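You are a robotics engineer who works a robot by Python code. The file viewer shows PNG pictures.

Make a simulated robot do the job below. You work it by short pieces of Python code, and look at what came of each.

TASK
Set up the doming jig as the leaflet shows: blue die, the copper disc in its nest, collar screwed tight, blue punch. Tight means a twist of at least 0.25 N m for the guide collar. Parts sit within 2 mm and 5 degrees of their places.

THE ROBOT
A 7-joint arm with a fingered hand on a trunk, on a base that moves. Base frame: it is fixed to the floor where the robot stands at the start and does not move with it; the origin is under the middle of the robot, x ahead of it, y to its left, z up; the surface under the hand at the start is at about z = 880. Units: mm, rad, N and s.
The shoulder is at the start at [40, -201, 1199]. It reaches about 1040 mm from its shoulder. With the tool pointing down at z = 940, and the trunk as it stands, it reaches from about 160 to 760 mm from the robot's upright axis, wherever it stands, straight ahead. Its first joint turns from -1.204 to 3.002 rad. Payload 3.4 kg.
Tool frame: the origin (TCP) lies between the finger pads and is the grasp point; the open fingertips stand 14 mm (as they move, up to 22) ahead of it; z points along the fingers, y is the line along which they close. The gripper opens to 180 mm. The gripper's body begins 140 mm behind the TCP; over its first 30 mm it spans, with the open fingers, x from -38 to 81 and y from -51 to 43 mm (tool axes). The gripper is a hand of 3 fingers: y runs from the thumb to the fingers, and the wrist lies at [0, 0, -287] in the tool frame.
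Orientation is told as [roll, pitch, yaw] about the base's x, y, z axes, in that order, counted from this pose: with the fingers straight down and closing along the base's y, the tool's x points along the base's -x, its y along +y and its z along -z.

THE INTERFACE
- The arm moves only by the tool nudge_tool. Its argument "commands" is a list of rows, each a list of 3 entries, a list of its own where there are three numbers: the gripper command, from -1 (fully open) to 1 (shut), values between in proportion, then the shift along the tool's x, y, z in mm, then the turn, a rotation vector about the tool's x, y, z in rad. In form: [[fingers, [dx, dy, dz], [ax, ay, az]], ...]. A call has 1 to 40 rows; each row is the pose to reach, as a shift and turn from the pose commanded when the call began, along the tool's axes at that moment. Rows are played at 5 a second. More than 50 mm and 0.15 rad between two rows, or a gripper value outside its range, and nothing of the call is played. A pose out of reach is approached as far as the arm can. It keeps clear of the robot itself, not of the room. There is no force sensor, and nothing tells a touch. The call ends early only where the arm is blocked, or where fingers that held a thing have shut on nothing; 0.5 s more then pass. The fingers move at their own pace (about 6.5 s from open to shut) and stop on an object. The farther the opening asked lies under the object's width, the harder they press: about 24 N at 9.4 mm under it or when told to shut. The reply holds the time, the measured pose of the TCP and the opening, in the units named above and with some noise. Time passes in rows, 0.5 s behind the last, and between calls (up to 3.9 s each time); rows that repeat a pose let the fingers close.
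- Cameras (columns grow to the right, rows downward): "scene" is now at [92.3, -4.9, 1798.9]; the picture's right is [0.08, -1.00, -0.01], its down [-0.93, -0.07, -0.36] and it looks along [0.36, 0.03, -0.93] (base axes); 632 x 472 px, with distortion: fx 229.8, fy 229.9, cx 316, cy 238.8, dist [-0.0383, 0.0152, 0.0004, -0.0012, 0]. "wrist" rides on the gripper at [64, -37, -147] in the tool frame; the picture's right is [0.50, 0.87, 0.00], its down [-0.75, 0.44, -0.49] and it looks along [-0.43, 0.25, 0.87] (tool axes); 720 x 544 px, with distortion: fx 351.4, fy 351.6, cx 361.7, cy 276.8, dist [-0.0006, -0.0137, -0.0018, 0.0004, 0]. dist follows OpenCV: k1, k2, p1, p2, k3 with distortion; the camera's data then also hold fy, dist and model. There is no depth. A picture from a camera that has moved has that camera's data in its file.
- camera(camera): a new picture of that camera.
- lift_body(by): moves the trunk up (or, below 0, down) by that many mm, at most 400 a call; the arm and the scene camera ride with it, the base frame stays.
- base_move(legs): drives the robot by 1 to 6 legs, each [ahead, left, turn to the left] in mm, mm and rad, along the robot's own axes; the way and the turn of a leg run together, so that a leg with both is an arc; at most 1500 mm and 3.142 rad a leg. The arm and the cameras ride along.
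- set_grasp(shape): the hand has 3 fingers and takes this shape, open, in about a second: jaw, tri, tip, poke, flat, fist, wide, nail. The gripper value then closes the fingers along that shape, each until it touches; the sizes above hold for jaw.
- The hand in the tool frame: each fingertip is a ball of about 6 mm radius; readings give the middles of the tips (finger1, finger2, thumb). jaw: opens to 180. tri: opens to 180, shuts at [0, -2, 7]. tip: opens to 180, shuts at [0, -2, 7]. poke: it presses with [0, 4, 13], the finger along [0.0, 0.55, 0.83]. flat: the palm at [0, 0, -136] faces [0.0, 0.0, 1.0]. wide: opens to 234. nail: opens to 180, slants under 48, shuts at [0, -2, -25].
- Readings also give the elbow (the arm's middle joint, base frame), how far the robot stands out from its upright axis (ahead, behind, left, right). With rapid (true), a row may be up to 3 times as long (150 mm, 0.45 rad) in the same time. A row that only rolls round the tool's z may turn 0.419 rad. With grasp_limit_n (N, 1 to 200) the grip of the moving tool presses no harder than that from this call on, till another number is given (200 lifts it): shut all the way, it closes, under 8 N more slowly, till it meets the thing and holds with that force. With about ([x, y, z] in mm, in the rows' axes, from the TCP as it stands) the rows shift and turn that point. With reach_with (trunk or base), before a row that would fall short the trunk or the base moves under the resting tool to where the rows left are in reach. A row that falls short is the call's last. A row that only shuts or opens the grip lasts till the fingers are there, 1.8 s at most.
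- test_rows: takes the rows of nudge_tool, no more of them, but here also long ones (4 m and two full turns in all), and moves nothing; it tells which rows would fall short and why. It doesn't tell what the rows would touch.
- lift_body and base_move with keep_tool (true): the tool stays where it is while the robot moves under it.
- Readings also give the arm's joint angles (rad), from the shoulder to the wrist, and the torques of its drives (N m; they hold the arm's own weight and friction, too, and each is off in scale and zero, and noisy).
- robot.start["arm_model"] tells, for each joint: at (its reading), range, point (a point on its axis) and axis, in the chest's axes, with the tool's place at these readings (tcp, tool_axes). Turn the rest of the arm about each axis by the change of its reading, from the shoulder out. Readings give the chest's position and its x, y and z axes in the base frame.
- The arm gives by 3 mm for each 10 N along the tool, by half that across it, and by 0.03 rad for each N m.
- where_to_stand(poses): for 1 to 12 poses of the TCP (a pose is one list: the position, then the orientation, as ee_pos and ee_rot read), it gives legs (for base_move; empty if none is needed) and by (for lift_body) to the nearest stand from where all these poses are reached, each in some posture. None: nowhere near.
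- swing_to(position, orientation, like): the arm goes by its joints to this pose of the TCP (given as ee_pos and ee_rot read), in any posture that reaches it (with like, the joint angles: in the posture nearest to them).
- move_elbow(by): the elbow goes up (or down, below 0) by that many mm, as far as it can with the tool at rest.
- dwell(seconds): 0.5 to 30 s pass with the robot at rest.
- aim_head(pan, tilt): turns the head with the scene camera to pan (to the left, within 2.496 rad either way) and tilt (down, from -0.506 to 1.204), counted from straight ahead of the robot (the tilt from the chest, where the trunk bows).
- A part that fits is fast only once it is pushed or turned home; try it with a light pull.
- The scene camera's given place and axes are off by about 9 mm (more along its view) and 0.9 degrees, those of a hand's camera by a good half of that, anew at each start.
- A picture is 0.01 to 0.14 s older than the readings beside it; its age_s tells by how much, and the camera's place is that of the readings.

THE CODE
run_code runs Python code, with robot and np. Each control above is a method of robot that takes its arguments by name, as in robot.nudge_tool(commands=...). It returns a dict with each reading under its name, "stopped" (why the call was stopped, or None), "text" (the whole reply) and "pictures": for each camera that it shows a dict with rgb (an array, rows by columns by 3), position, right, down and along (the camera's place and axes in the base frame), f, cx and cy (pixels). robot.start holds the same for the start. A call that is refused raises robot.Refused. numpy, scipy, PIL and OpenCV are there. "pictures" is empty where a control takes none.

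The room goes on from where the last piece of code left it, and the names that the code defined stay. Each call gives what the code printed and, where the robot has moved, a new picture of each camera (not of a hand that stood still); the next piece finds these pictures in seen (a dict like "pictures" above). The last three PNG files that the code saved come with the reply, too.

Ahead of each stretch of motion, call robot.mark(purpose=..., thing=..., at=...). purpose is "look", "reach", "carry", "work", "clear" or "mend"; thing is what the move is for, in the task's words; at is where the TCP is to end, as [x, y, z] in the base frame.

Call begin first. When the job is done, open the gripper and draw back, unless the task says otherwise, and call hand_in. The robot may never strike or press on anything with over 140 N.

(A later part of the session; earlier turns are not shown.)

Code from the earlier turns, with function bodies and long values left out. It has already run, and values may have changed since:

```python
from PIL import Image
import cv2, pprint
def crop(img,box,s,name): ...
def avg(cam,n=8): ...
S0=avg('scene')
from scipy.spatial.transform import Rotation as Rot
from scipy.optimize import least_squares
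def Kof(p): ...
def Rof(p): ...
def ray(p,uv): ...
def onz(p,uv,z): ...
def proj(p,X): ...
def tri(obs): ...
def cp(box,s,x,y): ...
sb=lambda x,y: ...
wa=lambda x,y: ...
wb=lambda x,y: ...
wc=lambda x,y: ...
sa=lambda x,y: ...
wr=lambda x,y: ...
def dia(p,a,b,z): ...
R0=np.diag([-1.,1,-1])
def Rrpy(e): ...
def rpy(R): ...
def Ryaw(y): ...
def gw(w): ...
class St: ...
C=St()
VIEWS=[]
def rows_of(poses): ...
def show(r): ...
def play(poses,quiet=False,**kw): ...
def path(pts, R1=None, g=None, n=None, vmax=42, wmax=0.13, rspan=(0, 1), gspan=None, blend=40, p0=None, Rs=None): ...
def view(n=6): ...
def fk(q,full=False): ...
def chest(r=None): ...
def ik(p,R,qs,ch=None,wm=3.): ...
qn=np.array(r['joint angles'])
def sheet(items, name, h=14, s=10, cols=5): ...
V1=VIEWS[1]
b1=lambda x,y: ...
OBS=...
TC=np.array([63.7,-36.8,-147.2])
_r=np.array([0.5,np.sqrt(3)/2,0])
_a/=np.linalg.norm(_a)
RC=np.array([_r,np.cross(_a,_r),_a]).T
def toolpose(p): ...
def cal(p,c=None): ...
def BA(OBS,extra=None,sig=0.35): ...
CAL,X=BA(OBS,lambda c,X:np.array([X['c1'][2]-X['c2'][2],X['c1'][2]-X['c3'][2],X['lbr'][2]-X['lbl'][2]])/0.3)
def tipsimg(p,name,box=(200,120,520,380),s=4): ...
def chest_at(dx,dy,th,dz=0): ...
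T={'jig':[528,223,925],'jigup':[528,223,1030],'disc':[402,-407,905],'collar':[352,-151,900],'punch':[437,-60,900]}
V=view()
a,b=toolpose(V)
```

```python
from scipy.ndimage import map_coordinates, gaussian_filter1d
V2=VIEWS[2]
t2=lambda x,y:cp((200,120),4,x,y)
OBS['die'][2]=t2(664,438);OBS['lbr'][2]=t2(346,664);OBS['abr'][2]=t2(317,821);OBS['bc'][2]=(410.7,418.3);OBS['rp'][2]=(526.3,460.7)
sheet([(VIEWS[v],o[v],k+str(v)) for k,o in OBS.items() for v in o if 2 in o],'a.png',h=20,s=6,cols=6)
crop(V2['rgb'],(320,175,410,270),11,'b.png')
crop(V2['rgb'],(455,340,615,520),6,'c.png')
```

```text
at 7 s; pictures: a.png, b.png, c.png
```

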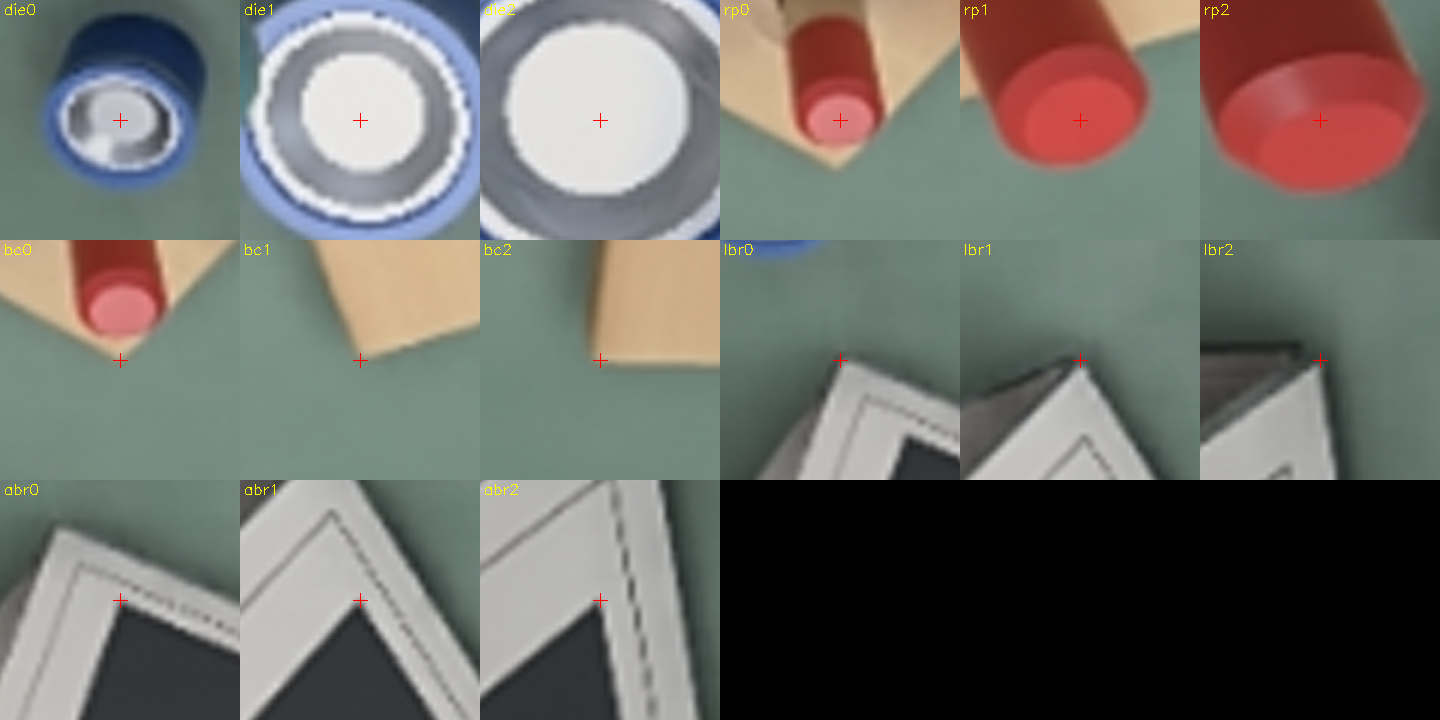

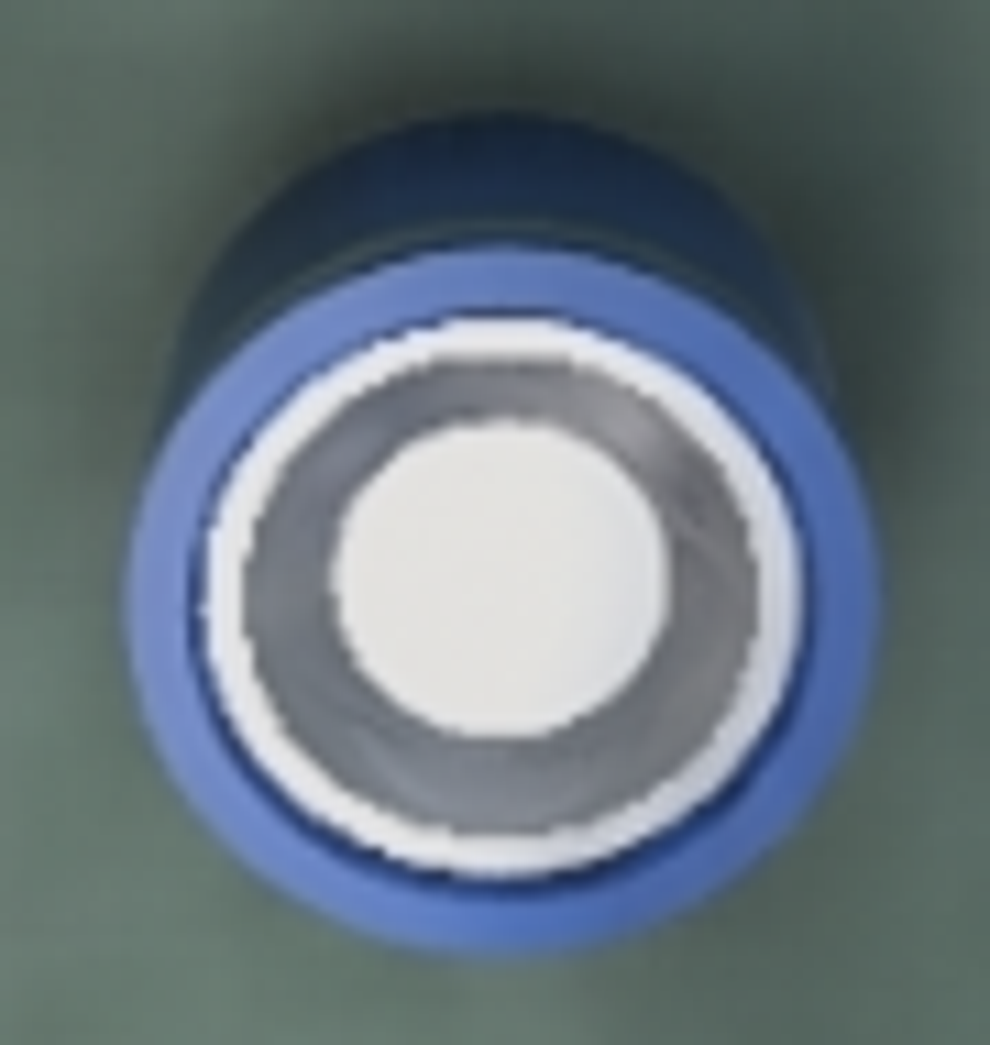

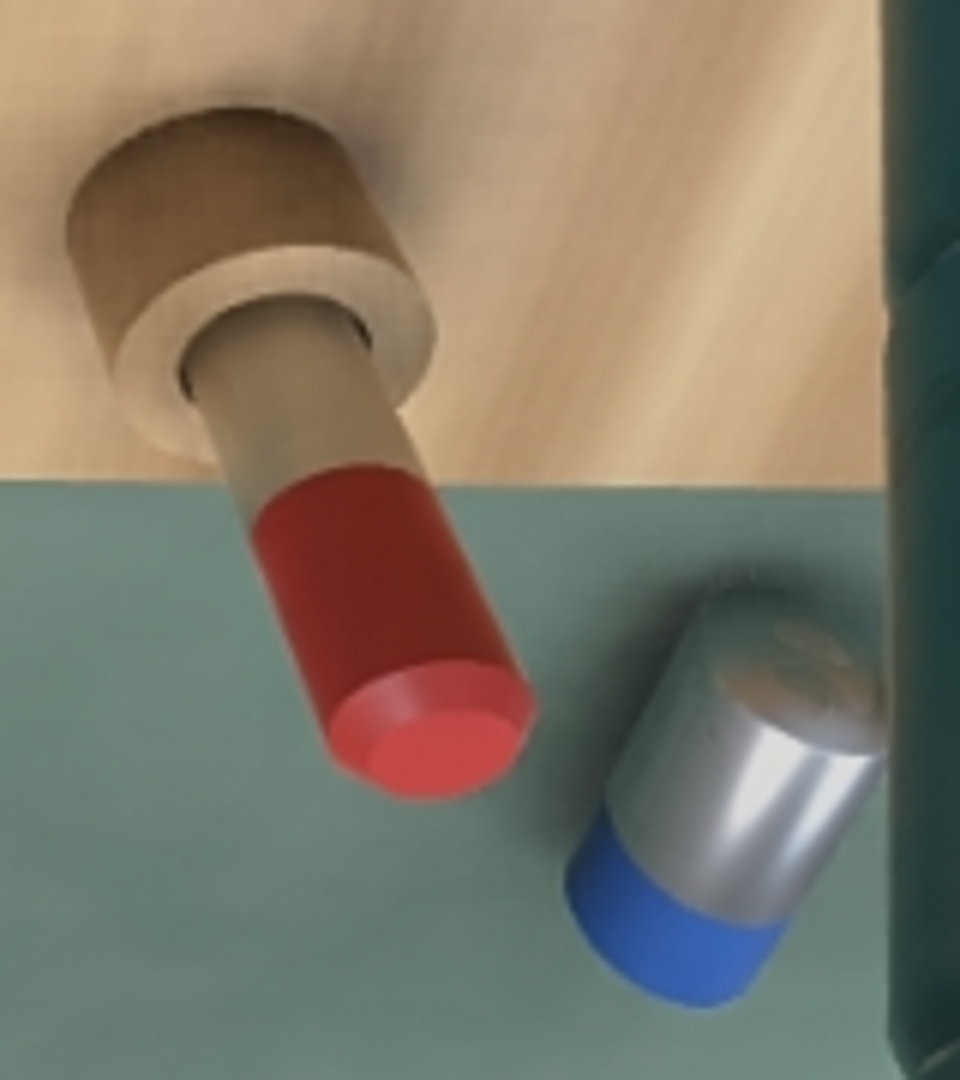

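```python
OBS['rp'][2]=cp((455,340),6,445,754);OBS['bc'][2]=(410.0,418.7)
def toolcam(c):
    p=dict(V2);p['position']=TC.copy();p['right'],p['down'],p['along']=RC.T;return cal(p,c)
def ex(c,X):
    tc=toolcam(c)
    u=proj(tc,[[17.1,-10.3,7],[-34,19.3,7]])
    return np.r_[np.array([X['c1'][2]-X['c2'][2],X['c1'][2]-X['c3'][2],X['lbr'][2]-X['lbl'][2]])/0.3,(u[0,0]-363.5)/0.6,(u[1,0]-364.5)/0.6]
CAL,X=BA(OBS,ex)
def circ(c,r,R=np.eye(3),th=None):
    th=np.linspace(0,2*np.pi,90,endpoint=False) if th is None else th
    return np.array(c)+r*(np.outer(np.cos(th),R[:,0])+np.outer(np.sin(th),R[:,1]))
def overlay(p,curves,box,s,name,pts=None):
    im=np.array(Image.fromarray(p['rgb']).crop(box).resize(((box[2]-box[0])*s,(box[3]-box[1])*s),Image.BICUBIC))
    cols=[(255,0,0),(255,255,0),(0,255,255),(255,0,255),(0,255,0),(255,128,0)]
    for i,cu in enumerate(curves):
        for uv in proj(p,cu): cv2.circle(im,(int((uv[0]+.5-box[0])*s),int((uv[1]+.5-box[1])*s)),1,cols[i%6],-1)
    if pts is not None:
        for uv in pts: cv2.circle(im,(int((uv[0]+.5-box[0])*s),int((uv[1]+.5-box[1])*s)),2,(255,255,255),1)
    Image.fromarray(im).save(name)
def edges(p,c,r,R=np.eye(3),w=2.0,sel=None,thr=6):
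    th=np.linspace(0,2*np.pi,120,endpoint=False);uv=proj(p,circ(c,r,R,th));t=proj(p,circ(c,r,R,th+0.01))-uv;n=np.c_[t[:,1],-t[:,0]];n/=np.linalg.norm(n,axis=1)[:,None]
    d=np.arange(-w-1,w+1.01,0.1);out=[];im=p['rgb'].astype(float)
    for a,b in zip(uv,n):
        if sel and not sel(a): continue
        q=a+np.outer(d,b);pr=np.array([map_coordinates(im[:,:,k],[q[:,1],q[:,0]],order=1) for k in range(3)])
        g=np.linalg.norm(gaussian_filter1d(pr,5,axis=1,order=1,mode='nearest'),axis=0)*10;g=g[10:-10];i=g.argmax()
        if 0<i<len(g)-1 and g[i]>thr: out.append(q[10+i])
    return np.array(out)
def fitc(p,c,r,mode='z',w=2.0,sel=None,it=3,thr=6):
    # horizontal circle (in p's frame): mode 'z' keeps the height, 'r' keeps the radius, 'zr' both, 'xy' keeps centre and radius
    c=np.array(c,float)
    for k in range(it):
        E=edges(p,c,r,w=w if k==0 else min(w,1.3),sel=sel,thr=thr);rs=[ray(p,e) for e in E];o=rs[0][0];D=np.array([d for _,d in rs])
        def un(x): return {'z':lambda:(np.r_[x[:2],c[2]],x[2]),'r':lambda:(x,r),'zr':lambda:(np.r_[x,c[2]],r),'xy':lambda:(np.r_[c[:2],x],r)}[mode]()
        def f(x):
            cc,rr=un(x);Q=o+D*((cc[2]-o[2])/D[:,2])[:,None];return np.linalg.norm(Q[:,:2]-cc[:2],axis=1)-rr
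        s=least_squares(f,{'z':np.r_[c[:2],r],'r':c,'zr':c[:2],'xy':c[2:]}[mode],loss='soft_l1',f_scale=0.1);c,r=un(s.x)
    print('circle',c,round(r,2),'n',len(E),'med',np.median(abs(s.fun)).round(3));return c,r,E
p=cal(V2);cd,rd,E=fitc(p,X['die'],18.5)
cb,_,E2=fitc(p,np.r_[cd[:2],880],rd,'xy',w=4,sel=lambda a:a[1]<197)
cn,rn,E3=fitc(p,cd,15.5,w=0.8,sel=lambda a:True)
for v in (0,1): fitc(cal(VIEWS[v]),cd,rd,w=1.5)
overlay(p,[circ(cd,rd),circ(cb,rd),circ(cn,rn)],(320,175,410,270),11,'a.png')
tipsimg(V2,'b.png')
```

```text
cal [-5.033  3.467 -0.119] [ -0.143 -10.94   -1.118] sd [1.126 0.528 3.502] [1.495 1.836 2.436] rms 0.21178481359868773
  die [ 620.109 -321.378  906.862] [0.311 0.815 3.696]
  red [ 427.355 -278.477  916.646] [0.689 0.757 3.598]
  rp [ 533.856 -196.434  961.743] [0.501 0.685 3.528]
  c1 [507.843 135.07  901.212] [0.974 1.452 3.691]
  c2 [618.073 202.253 901.143] [1.121 1.646 3.697]
  c3 [562.806 294.074 901.285] [1.312 1.961 3.698]
  c1b [508.06  134.383 882.615] [0.979 1.669 3.762]
  boss [534.91  214.864 923.18 ] [1.127 1.892 3.734]
  bc [ 592.459 -152.229  892.982] [0.435 0.875 3.599]
  lbr [ 672.45  -279.617  890.991] [0.54  0.947 3.812]
  lbl [680.083 136.152 890.894] [1.479 3.075 3.821]
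  atr [ 729.409 -256.878  990.781] [1.628 1.36  3.937]
  abr [ 678.863 -256.322  900.794] [0.547 0.993 3.72 ]
circle [ 620.345 -320.449  906.862] 18.17 n 120 med 0.055
circle [ 620.345 -320.449  883.447] 18.17 n 35 med 0.109
circle [ 620.347 -320.653  906.862] 15.39 n 75 med 0.048
circle [ 622.922 -320.698  906.862] 17.99 n 92 med 0.396
circle [ 620.508 -320.8    906.862] 18.14 n 109 med 0.079
at 7 s; pictures: a.png, b.png
```

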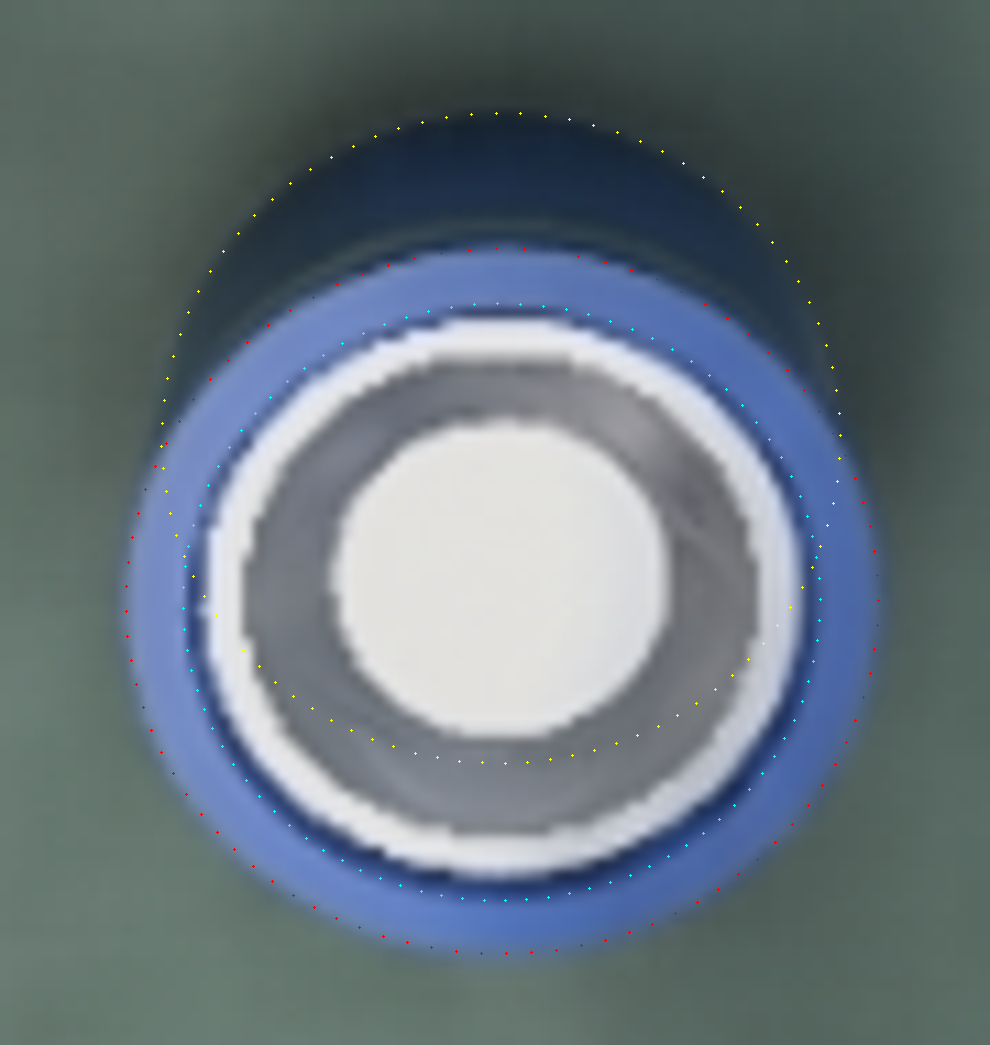

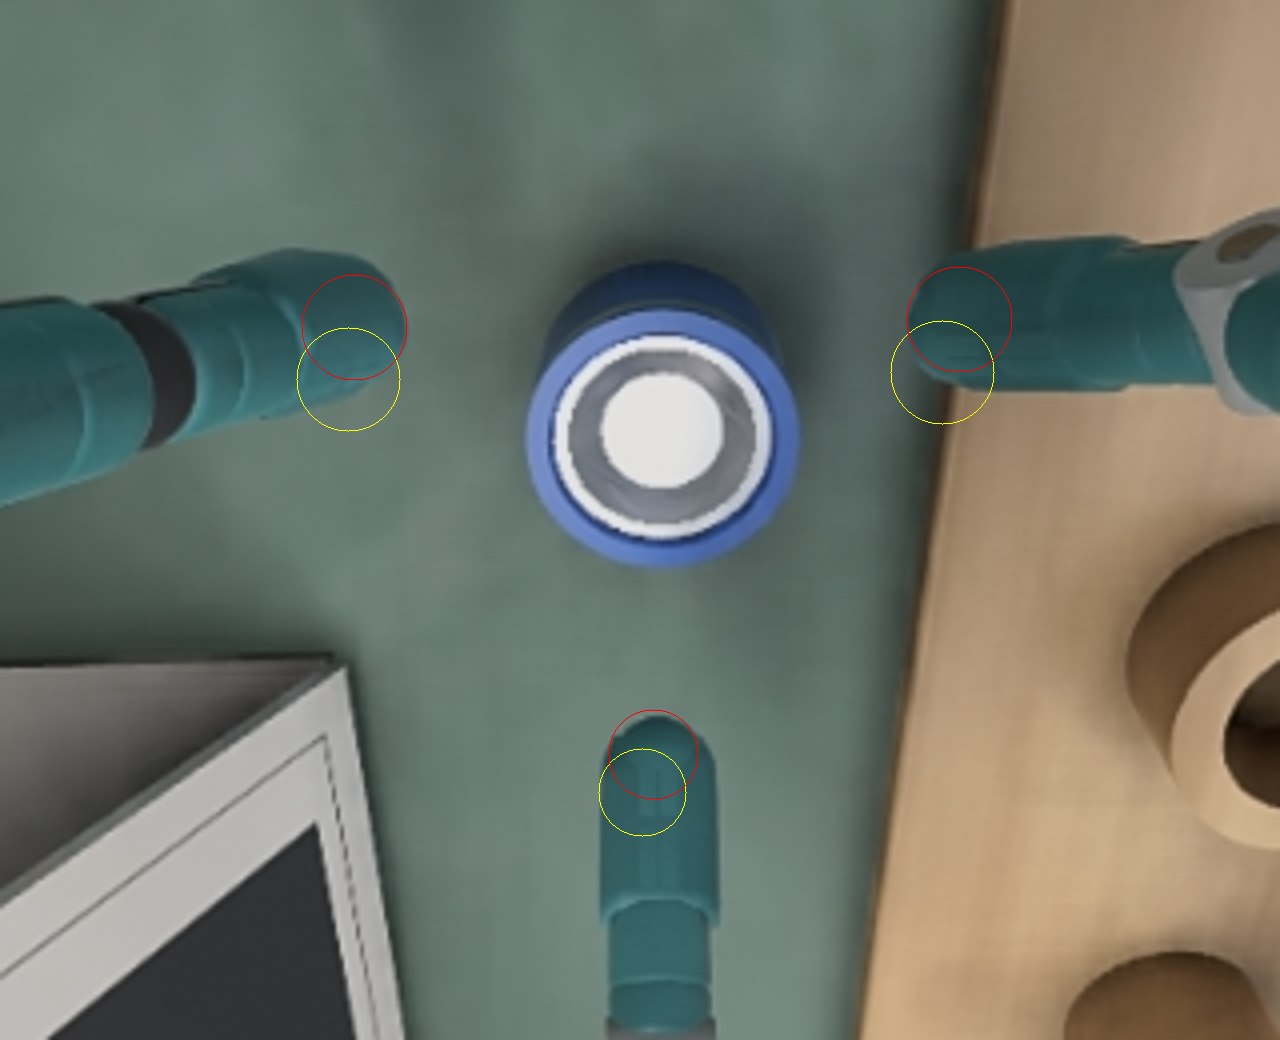

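```python
for v,box,nm in((0,(570,385,635,440),'a.png'),(1,(525,490,590,540),'b.png')):
    p=cal(VIEWS[v]);c=X['boss']
    overlay(p,[circ(c,18.5),circ(c-[0,0,14],18.5),circ(c-[0,0,22],23),circ(c-[0,0,2],23)],box,16,nm)
```

```text
at 7 s; pictures: a.png, b.png
```

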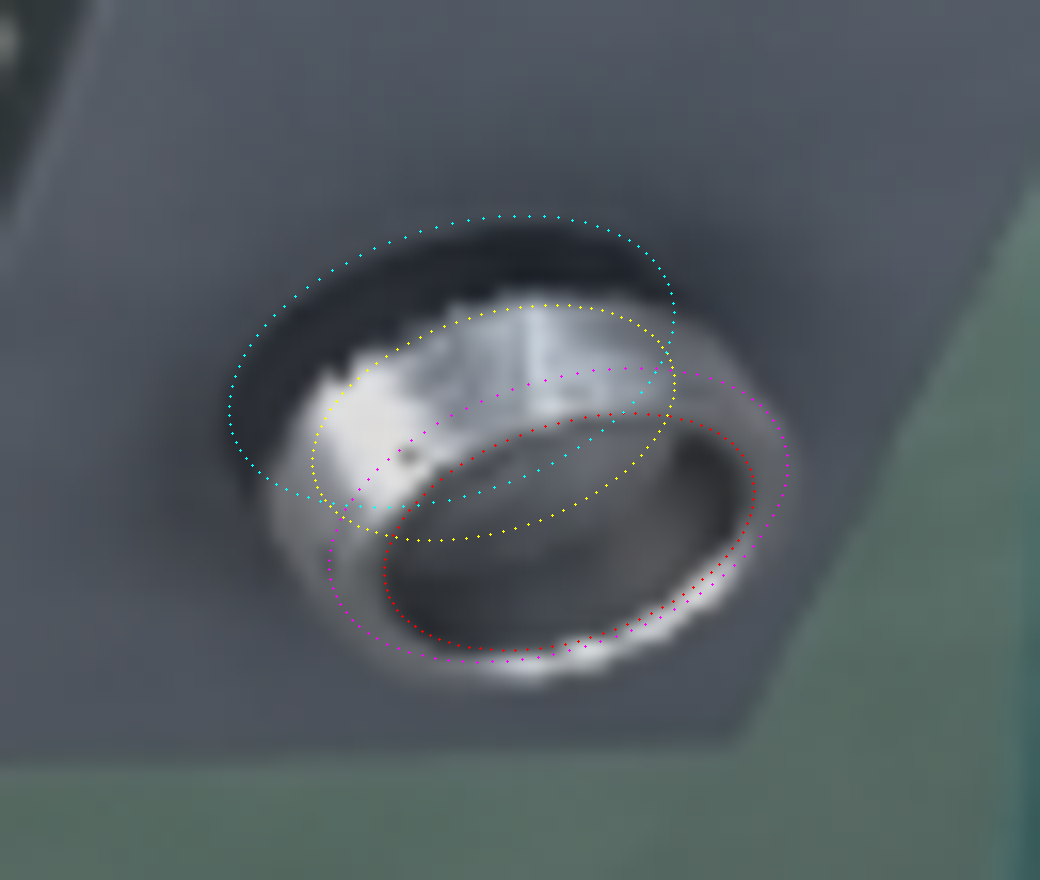

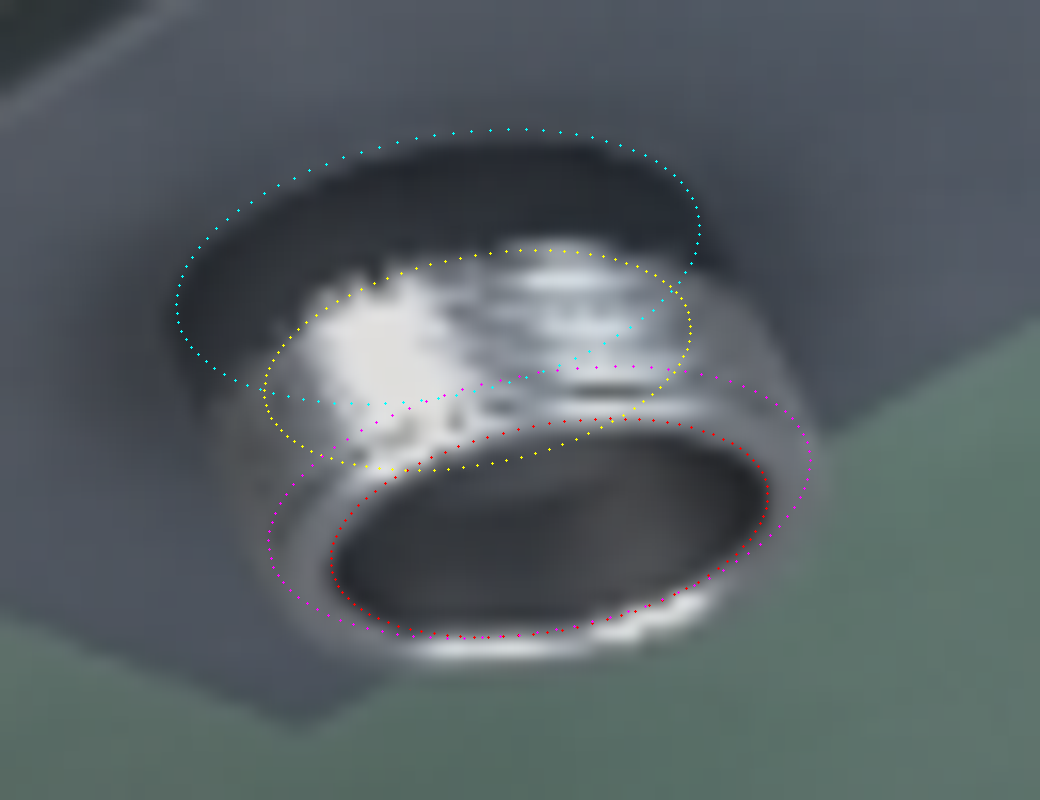

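```python
off=toolpose(V2)[0]-C.p;print(off)
tgt=np.array([620.3,-320.6,908.3])-off
ps=path([tgt],g=gw(52),n=5)
ps+=[(tgt,C.R,gw(52)),(tgt,C.R,gw(20)),(tgt,C.R,gw(20))]
r=play(ps,grasp_limit_n=12);V=view()
a,b=toolpose(V);print(a,rpy(b))
p=cal(V);cd3,rd3,E=fitc(p,cd,15.4,w=2);
overlay(p,[circ(cd,rd),circ(cd,15.4)],(290,170,440,320),7,'a.png')
```

```text
[0.507 0.386 1.441]
t 9.9 pos [619.1, -318.4, 907.9] rot [0.003, 0.0, 0.998] w 36.2 stopped None
  tips [[17.7, 10.8, 5.8], [-18.0, 11.5, 5.7], [0.6, -21.4, 6.7]]
  q [-0.937, 2.436, 0.539, 1.344, -0.956, 1.117, 0.838] tau [22.48, 6.35, 7.79, -3.39, 0.57, 0.01, -0.03]
  elbow [310.2, -439.7, 1339.0] chest [23.5, -5.9, 1199.6] out [689.0, 257.0, 238.0, 527.0]
  cmd [ 619.793 -320.986  906.859] [0. 0. 1.]
view 3
[ 620.117 -319.692  907.252] [0.004 0.    0.998]
circle [ 619.181 -318.682  906.862] 13.28 n 79 med 0.208
at 10 s; pictures: scene, wrist, a.png
```

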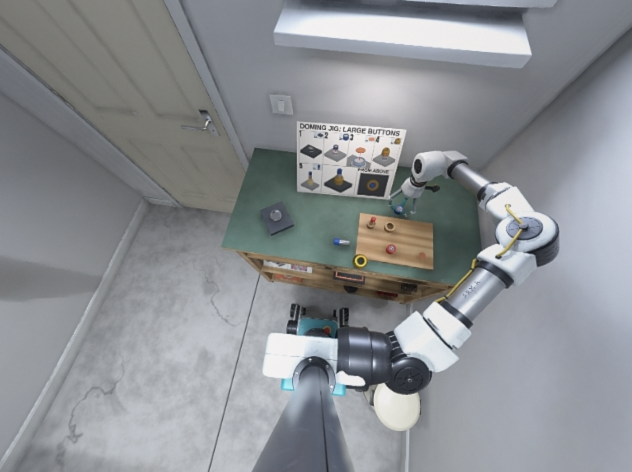

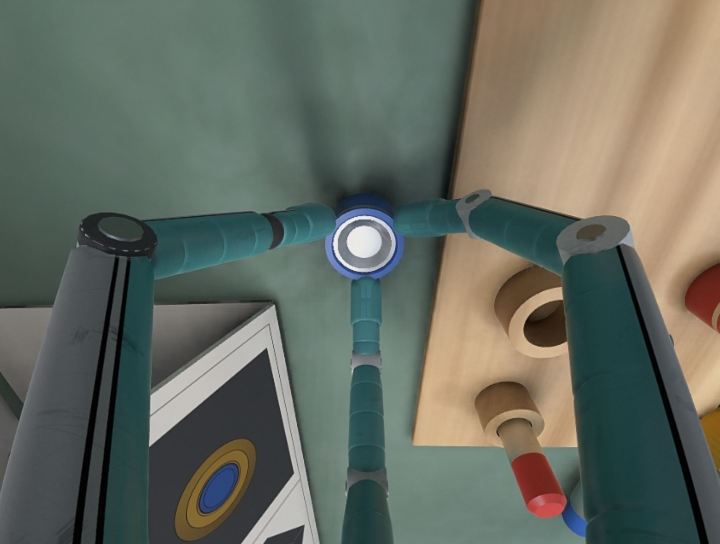

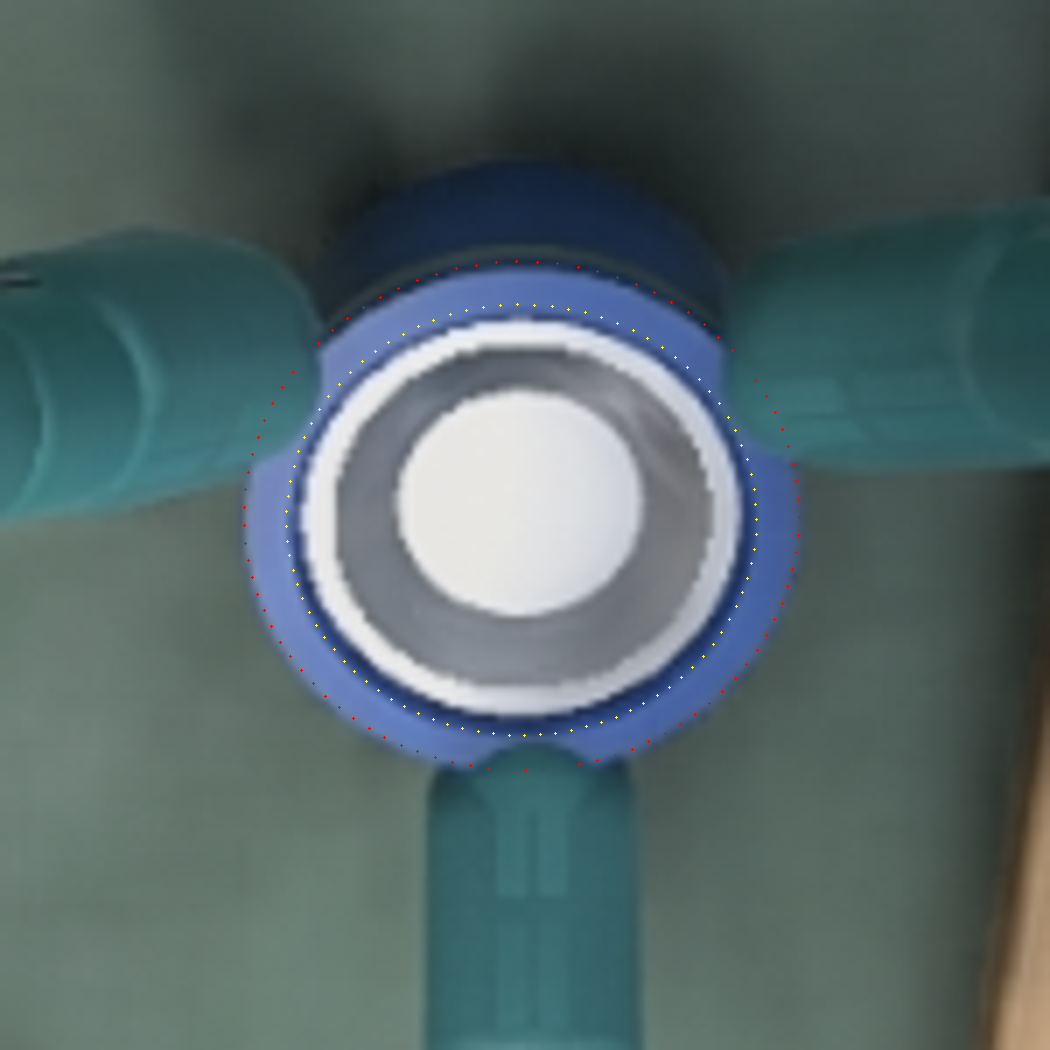

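```python
V3=VIEWS[3]
tipsimg(V3,'a.png',box=(265,170,465,370),s=5)
tipsimg(V2,'b.png',box=(265,170,465,370),s=5)
print(r['text'])
S=avg('scene');crop(S['rgb'],(380,165,440,225),16,'c.png')
```

```text
time: 9.9
ee_pos: [619.1, -318.4, 907.9]
ee_rot: [0.003, 0.0, 0.998]
width: 36.2
shape: jaw
fingertips: [[17.7, 10.8, 5.8], [-18.0, 11.5, 5.7], [0.6, -21.4, 6.7]]
joint angles: [-0.937, 2.436, 0.539, 1.344, -0.956, 1.117, 0.838]
joint torques: [22.48, 6.35, 7.79, -3.39, 0.57, 0.01, -0.03]
elbow: [310.2, -439.7, 1339.0]
joints allow a turn about the tool's z of: [2.269, -3.84]
trunk travel left (down, up): [-307.0, 236.0]
robot x, y, heading: [0.8, -0.8, -0.003]
stands out: [689.0, 257.0, 238.0, 527.0]
chest position: [23.5, -5.9, 1199.6]
chest axes: [[0.9975, 0.0004, -0.0703], [0.0, 1.0, 0.0049], [0.0703, -0.0049, 0.9975]]
head pan, tilt: [0.08, 1.201]
at 10 s; pictures: a.png, b.png, c.png
```

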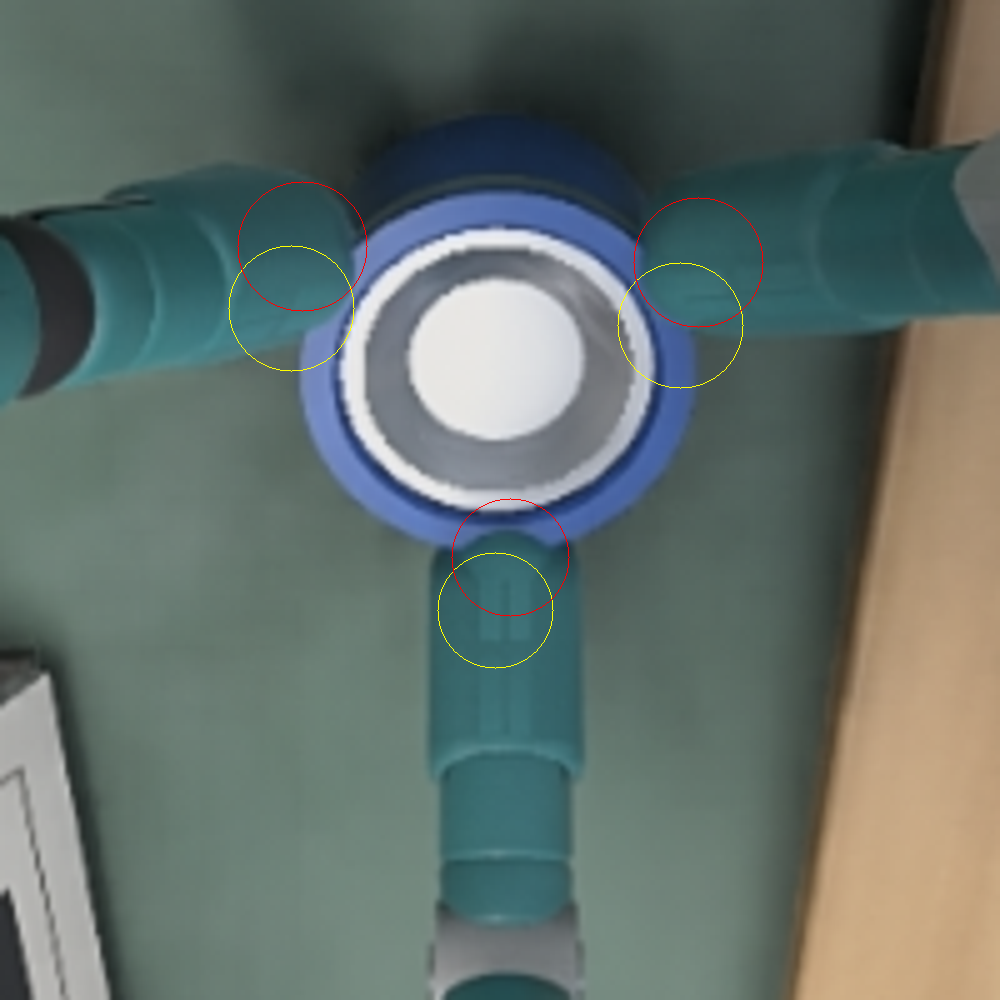

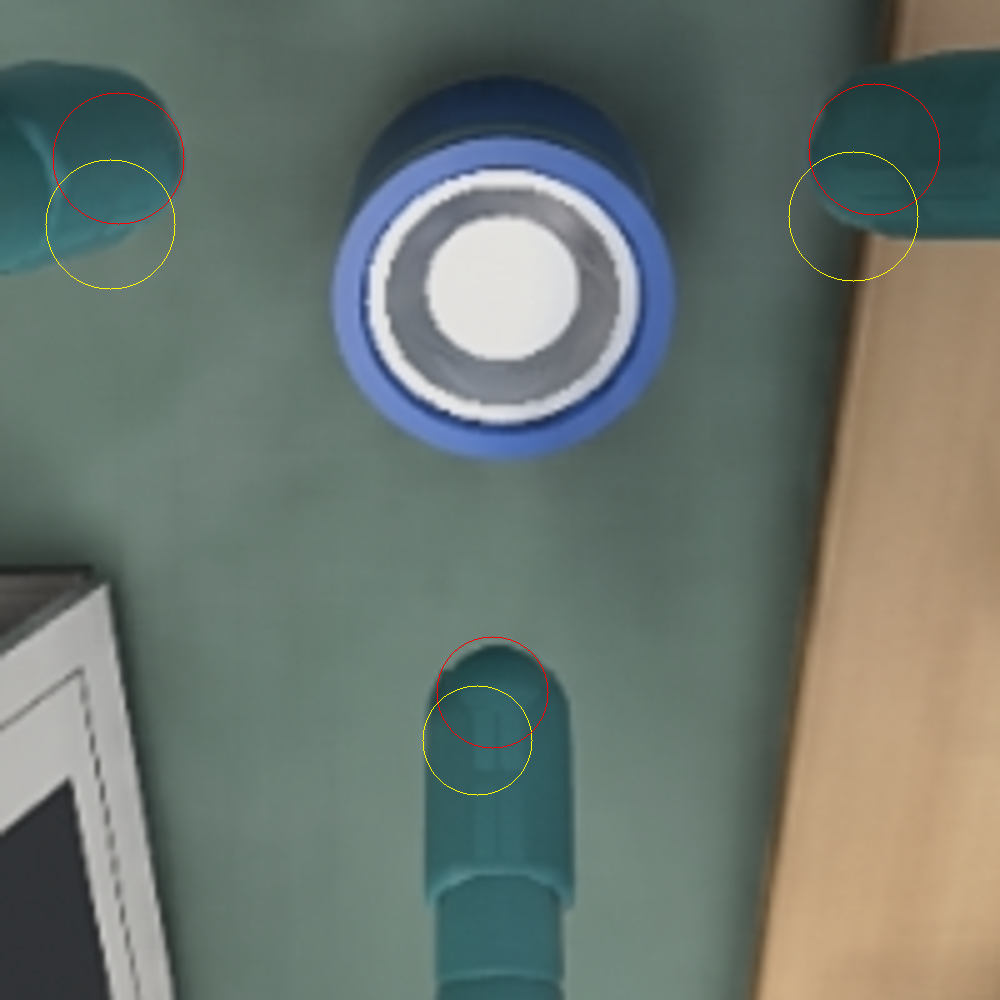

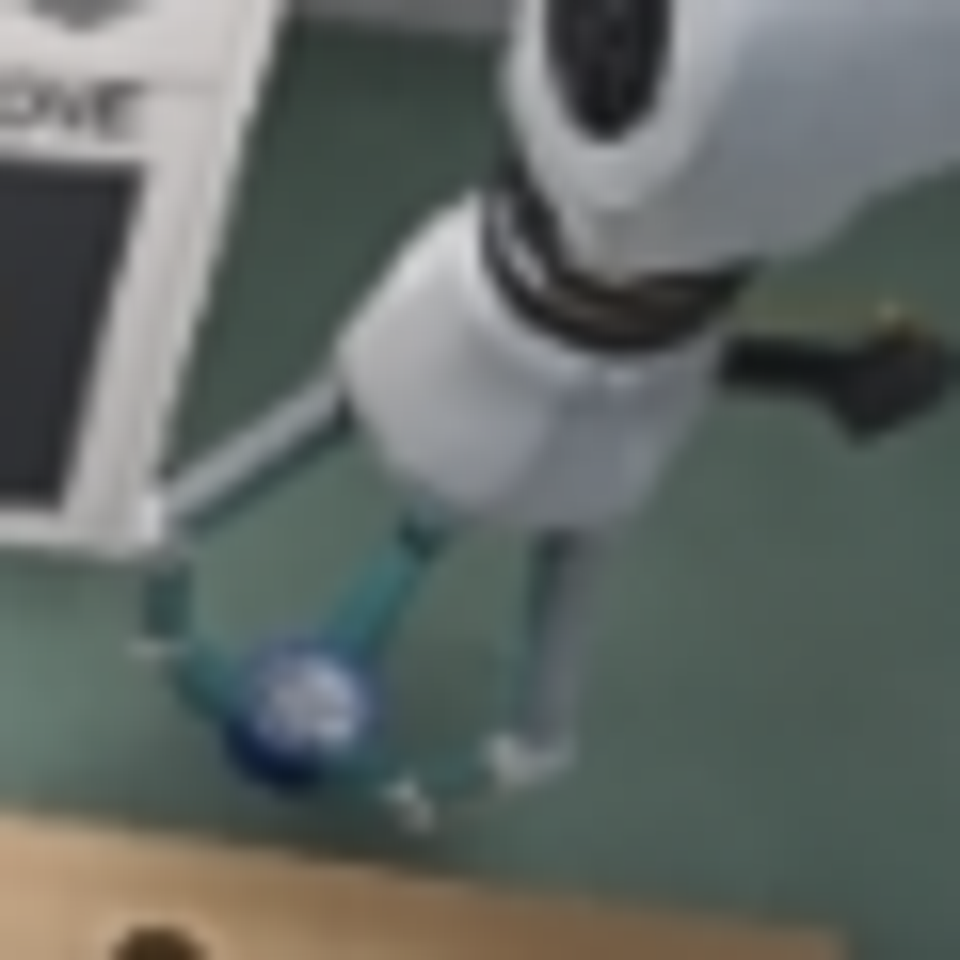

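```python
qn=np.array(C.last['joint angles'])
Rx90=Rot.from_euler('x',np.pi/2).as_matrix()
def Rz(a): return Rot.from_euler('z',a).as_matrix()
T={'jig':([535,215,925],Ryaw(1.2)),'jigup':([535,215,1030],Ryaw(1.2)),'disc':([408,-407,905],Ryaw(0.8)),'collar':([358,-151,900],Ryaw(1.5)),'punch':([440,-60,900],Ryaw(-0.62)),
'ins90':([535,215,990],Rx90@Ryaw(-0.52)),'ins50':([535,215,990],Rz(-0.7)@Rx90@Ryaw(-0.52))}
for st in [(20,360,0.3),(30,400,0.2),(20,330,0.4)]:
    ch=chest_at(*st);print(st)
    for k,(t,R) in T.items():
        q,e,m,el=ik(t,R,qn,ch);print('   ',k,q.round(2),round(e,1),round(m,2),el.round(0))
robot.mark(purpose='carry',thing='blue die',at=[535,215,936])
r=play(path([C.p+[0,0,70],[545,-315,1020]],n=13));V=view()
```

```text
(20, 360, 0.3)
    jig [-0.68  2.12  0.54  1.94 -1.28  1.18  1.32] 0.0 0.44 [ 371.  -76. 1338.]
    jigup [-0.55  2.09  0.68  1.89 -1.18  1.43  1.29] 0.0 0.47 [ 349.  -88. 1354.]
    disc [ 0.95  1.99 -1.49  1.   -1.02  1.27  0.01] 0.0 0.57 [ 132. -197. 1282.]
    collar [-1.    0.85  1.4   1.97 -1.8   1.89  0.04] 0.0 0.12 [  17. -175. 1082.]
    punch [ 0.97  2.01 -1.19  1.99 -1.41  1.25  2.5 ] 0.0 0.51 [ 127. -195. 1294.]
    ins90 [-0.4   1.23  0.04  1.7  -0.22  1.19  1.68] 0.0 0.76 [ 198. -176. 1071.]
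    ins50 [-0.68  0.61  0.45  2.17 -0.8   0.54  2.06] 0.1 0.34 [  6. -97. 954.]
(30, 400, 0.2)
    jig [-0.71  2.16  0.57  1.92 -1.27  1.17  1.23] 0.0 0.41 [ 346.  -59. 1341.]
    jigup [-0.6   2.12  0.72  1.87 -1.17  1.43  1.2 ] 0.0 0.45 [ 323.  -70. 1356.]
    disc [ 0.44  1.88 -1.19  0.83 -0.78  1.24 -0.14] 0.0 0.69 [ 163. -162. 1285.]
    collar [ 1.33  2.14 -1.48  1.87 -1.46  1.36 -0.01] 0.0 0.42 [   8. -158. 1257.]
    punch [ 0.84  1.94 -1.06  1.91 -1.39  1.26  2.4 ] 0.0 0.6 [ 115. -164. 1291.]
    ins90 [-0.77  1.9  -0.13  1.75  0.5   1.34  1.04] 0.0 0.38 [ 289. -126. 1255.]
    ins50 [-0.62  0.68  0.42  2.11 -0.76  0.62  2.05] 0.0 0.41 [ -1. -68. 955.]
(20, 330, 0.4)
    jig [-0.61  2.05  0.49  1.99 -1.31  1.21  1.41] 0.0 0.51 [ 396.  -92. 1331.]
    jigup [-0.45  2.05  0.58  1.94 -1.18  1.44  1.37] 0.0 0.52 [ 374. -102. 1352.]
    disc [ 1.02  2.15 -1.64  1.14 -0.99  1.21  0.04] 0.0 0.42 [ 129. -212. 1303.]
    collar [-1.04  0.71  1.47  2.05 -1.79  1.91  0.07] 0.1 0.09 [  21. -187. 1074.]
    punch [ 1.16  2.11 -1.35  2.07 -1.45  1.29  2.56] 0.0 0.44 [ 134. -217. 1282.]
    ins90 [-0.47  0.98  0.32  1.73 -0.48  1.21  1.9 ] 0.0 0.68 [ 189. -170. 1006.]
    ins50 [-0.68  0.43  0.55  2.21 -0.99  0.6   2.19] 0.1 0.3 [  7. -85. 929.]
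t 12.9 pos [543.2, -314.8, 1022.8] rot [0.003, 0.0, 0.998] w 35.3 stopped None
  tips [[18.8, 10.0, 6.3], [-19.1, 10.1, 5.7], [-0.1, -21.8, 5.4]]
  q [-0.609, 2.325, 0.51, 1.595, -0.993, 1.288, 0.949] tau [19.34, 9.36, 9.01, -3.9, 0.83, 0.07, -0.07]
  elbow [235.5, -470.4, 1397.1] chest [23.0, -5.9, 1200.5] out [619.0, 257.0, 238.0, 562.0]
  cmd [ 545. -315. 1020.] [0. 0. 1.]
view 4
at 13 s; pictures: scene, wrist
```

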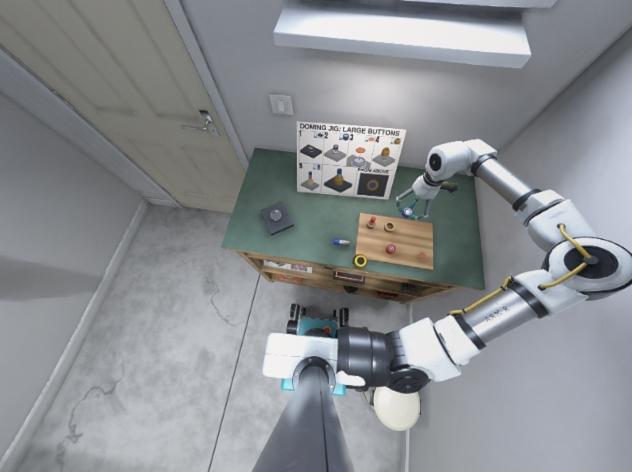

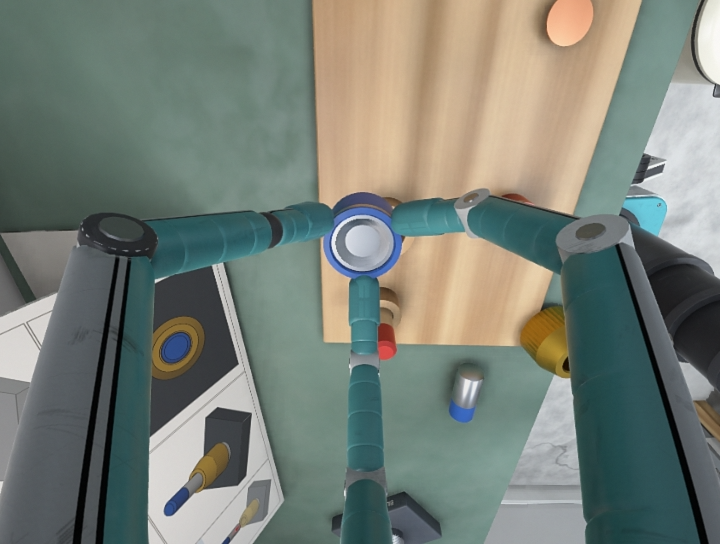

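```python
tc=toolcam(CAL)
def intool(V):
    # camera in a tool frame turned so that z is up (x -> -x, z -> -z)
    q=dict(V);t=toolcam(CAL)
    for k in('position','right','down','along'): q[k]=R0@t[k]
    return q
q=intool(VIEWS[4]);c4,r4,E=fitc(q,[0,-0.7,-0.4],18.17,'z',w=1.5)
q=intool(VIEWS[3]);c3,r3,E=fitc(q,[0,-0.7,-0.4],18.17,'z',w=1.5)
pre=toolpose(VIEWS[4]);print(pre[0]-C.p)
r=robot.base_move(legs=[[45,398,0.2]]);C.last=r;print(r['text'])
V=view();a,b=toolpose(V);print(a,rpy(b))
```

```text
circle [-0.104 -1.409 -0.4  ] 17.97 n 101 med 0.044
circle [-0.163 -0.439 -0.4  ] 18.07 n 103 med 0.09
[0.316 2.484 2.647]
time: 16.0
ee_pos: [600.4, 189.1, 1022.4]
ee_rot: [0.004, 0.002, 1.195]
width: 35.3
shape: jaw
fingertips: [[18.8, 10.0, 6.3], [-19.1, 10.1, 5.7], [-0.1, -21.8, 5.4]]
joint angles: [-0.607, 2.325, 0.511, 1.595, -0.991, 1.29, 0.949]
joint torques: [19.12, 10.37, 9.18, -3.79, 0.72, 0.02, 0.02]
elbow: [325.1, -26.2, 1398.1]
trunk travel left (down, up): [-307.0, 236.0]
robot x, y, heading: [6.7, 391.1, 0.2]
stands out: [619.0, 261.0, 262.0, 561.0]
chest position: [30.6, 389.4, 1200.0]
chest axes: [[0.9782, 0.1955, -0.0696], [-0.1956, 0.9807, 0.005], [0.0692, 0.0087, 0.9976]]
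head pan, tilt: [0.08, 1.201]
view 5
[ 601.181  189.705 1023.964] [0.004 0.    1.194]
at 16 s; pictures: scene, wrist
```

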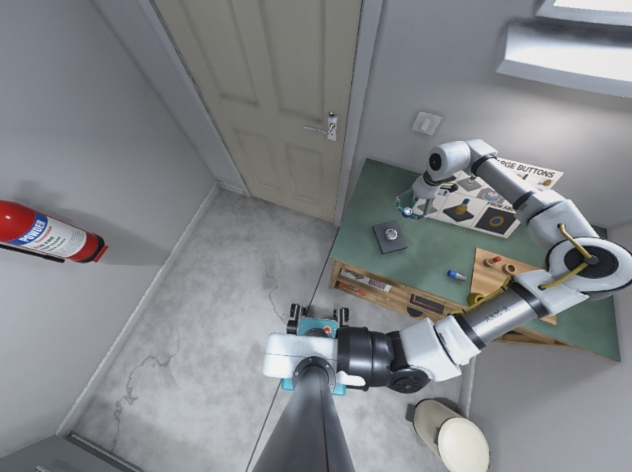

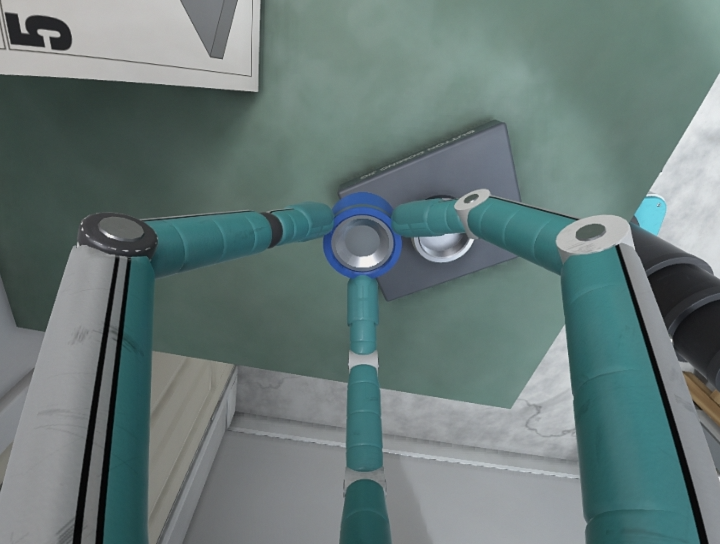

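```python
V5=VIEWS[5];p=cal(V5)
for k in('c1','c2','c3','c1b','lbl','boss'): print(k,proj(p,X[k]))
c=X['boss']
overlay(p,[circ(c,18.5),circ(c,22),[X[k] for k in('c1','c2','c3','c1b')]],(320,105,540,315),5,'a.png')
cand={'c1':(505,123),'c1b':(496,119.5),'c2':(338.5,193),'c3':(387,300),'lbl':(258,92)}
sheet([(V5,uv,k) for k,uv in cand.items()],'b.png',h=10,s=14)
crop(V5['rgb'],(400,185,490,275),11,'c.png')
```

```text
c1 [[506.86  121.243]]
c2 [[340.576 192.342]]
c3 [[389.233 299.211]]
c1b [[498.155 117.49 ]]
lbl [[264.142  83.063]]
boss [[446.334 232.66 ]]
at 16 s; pictures: a.png, b.png, c.png
```

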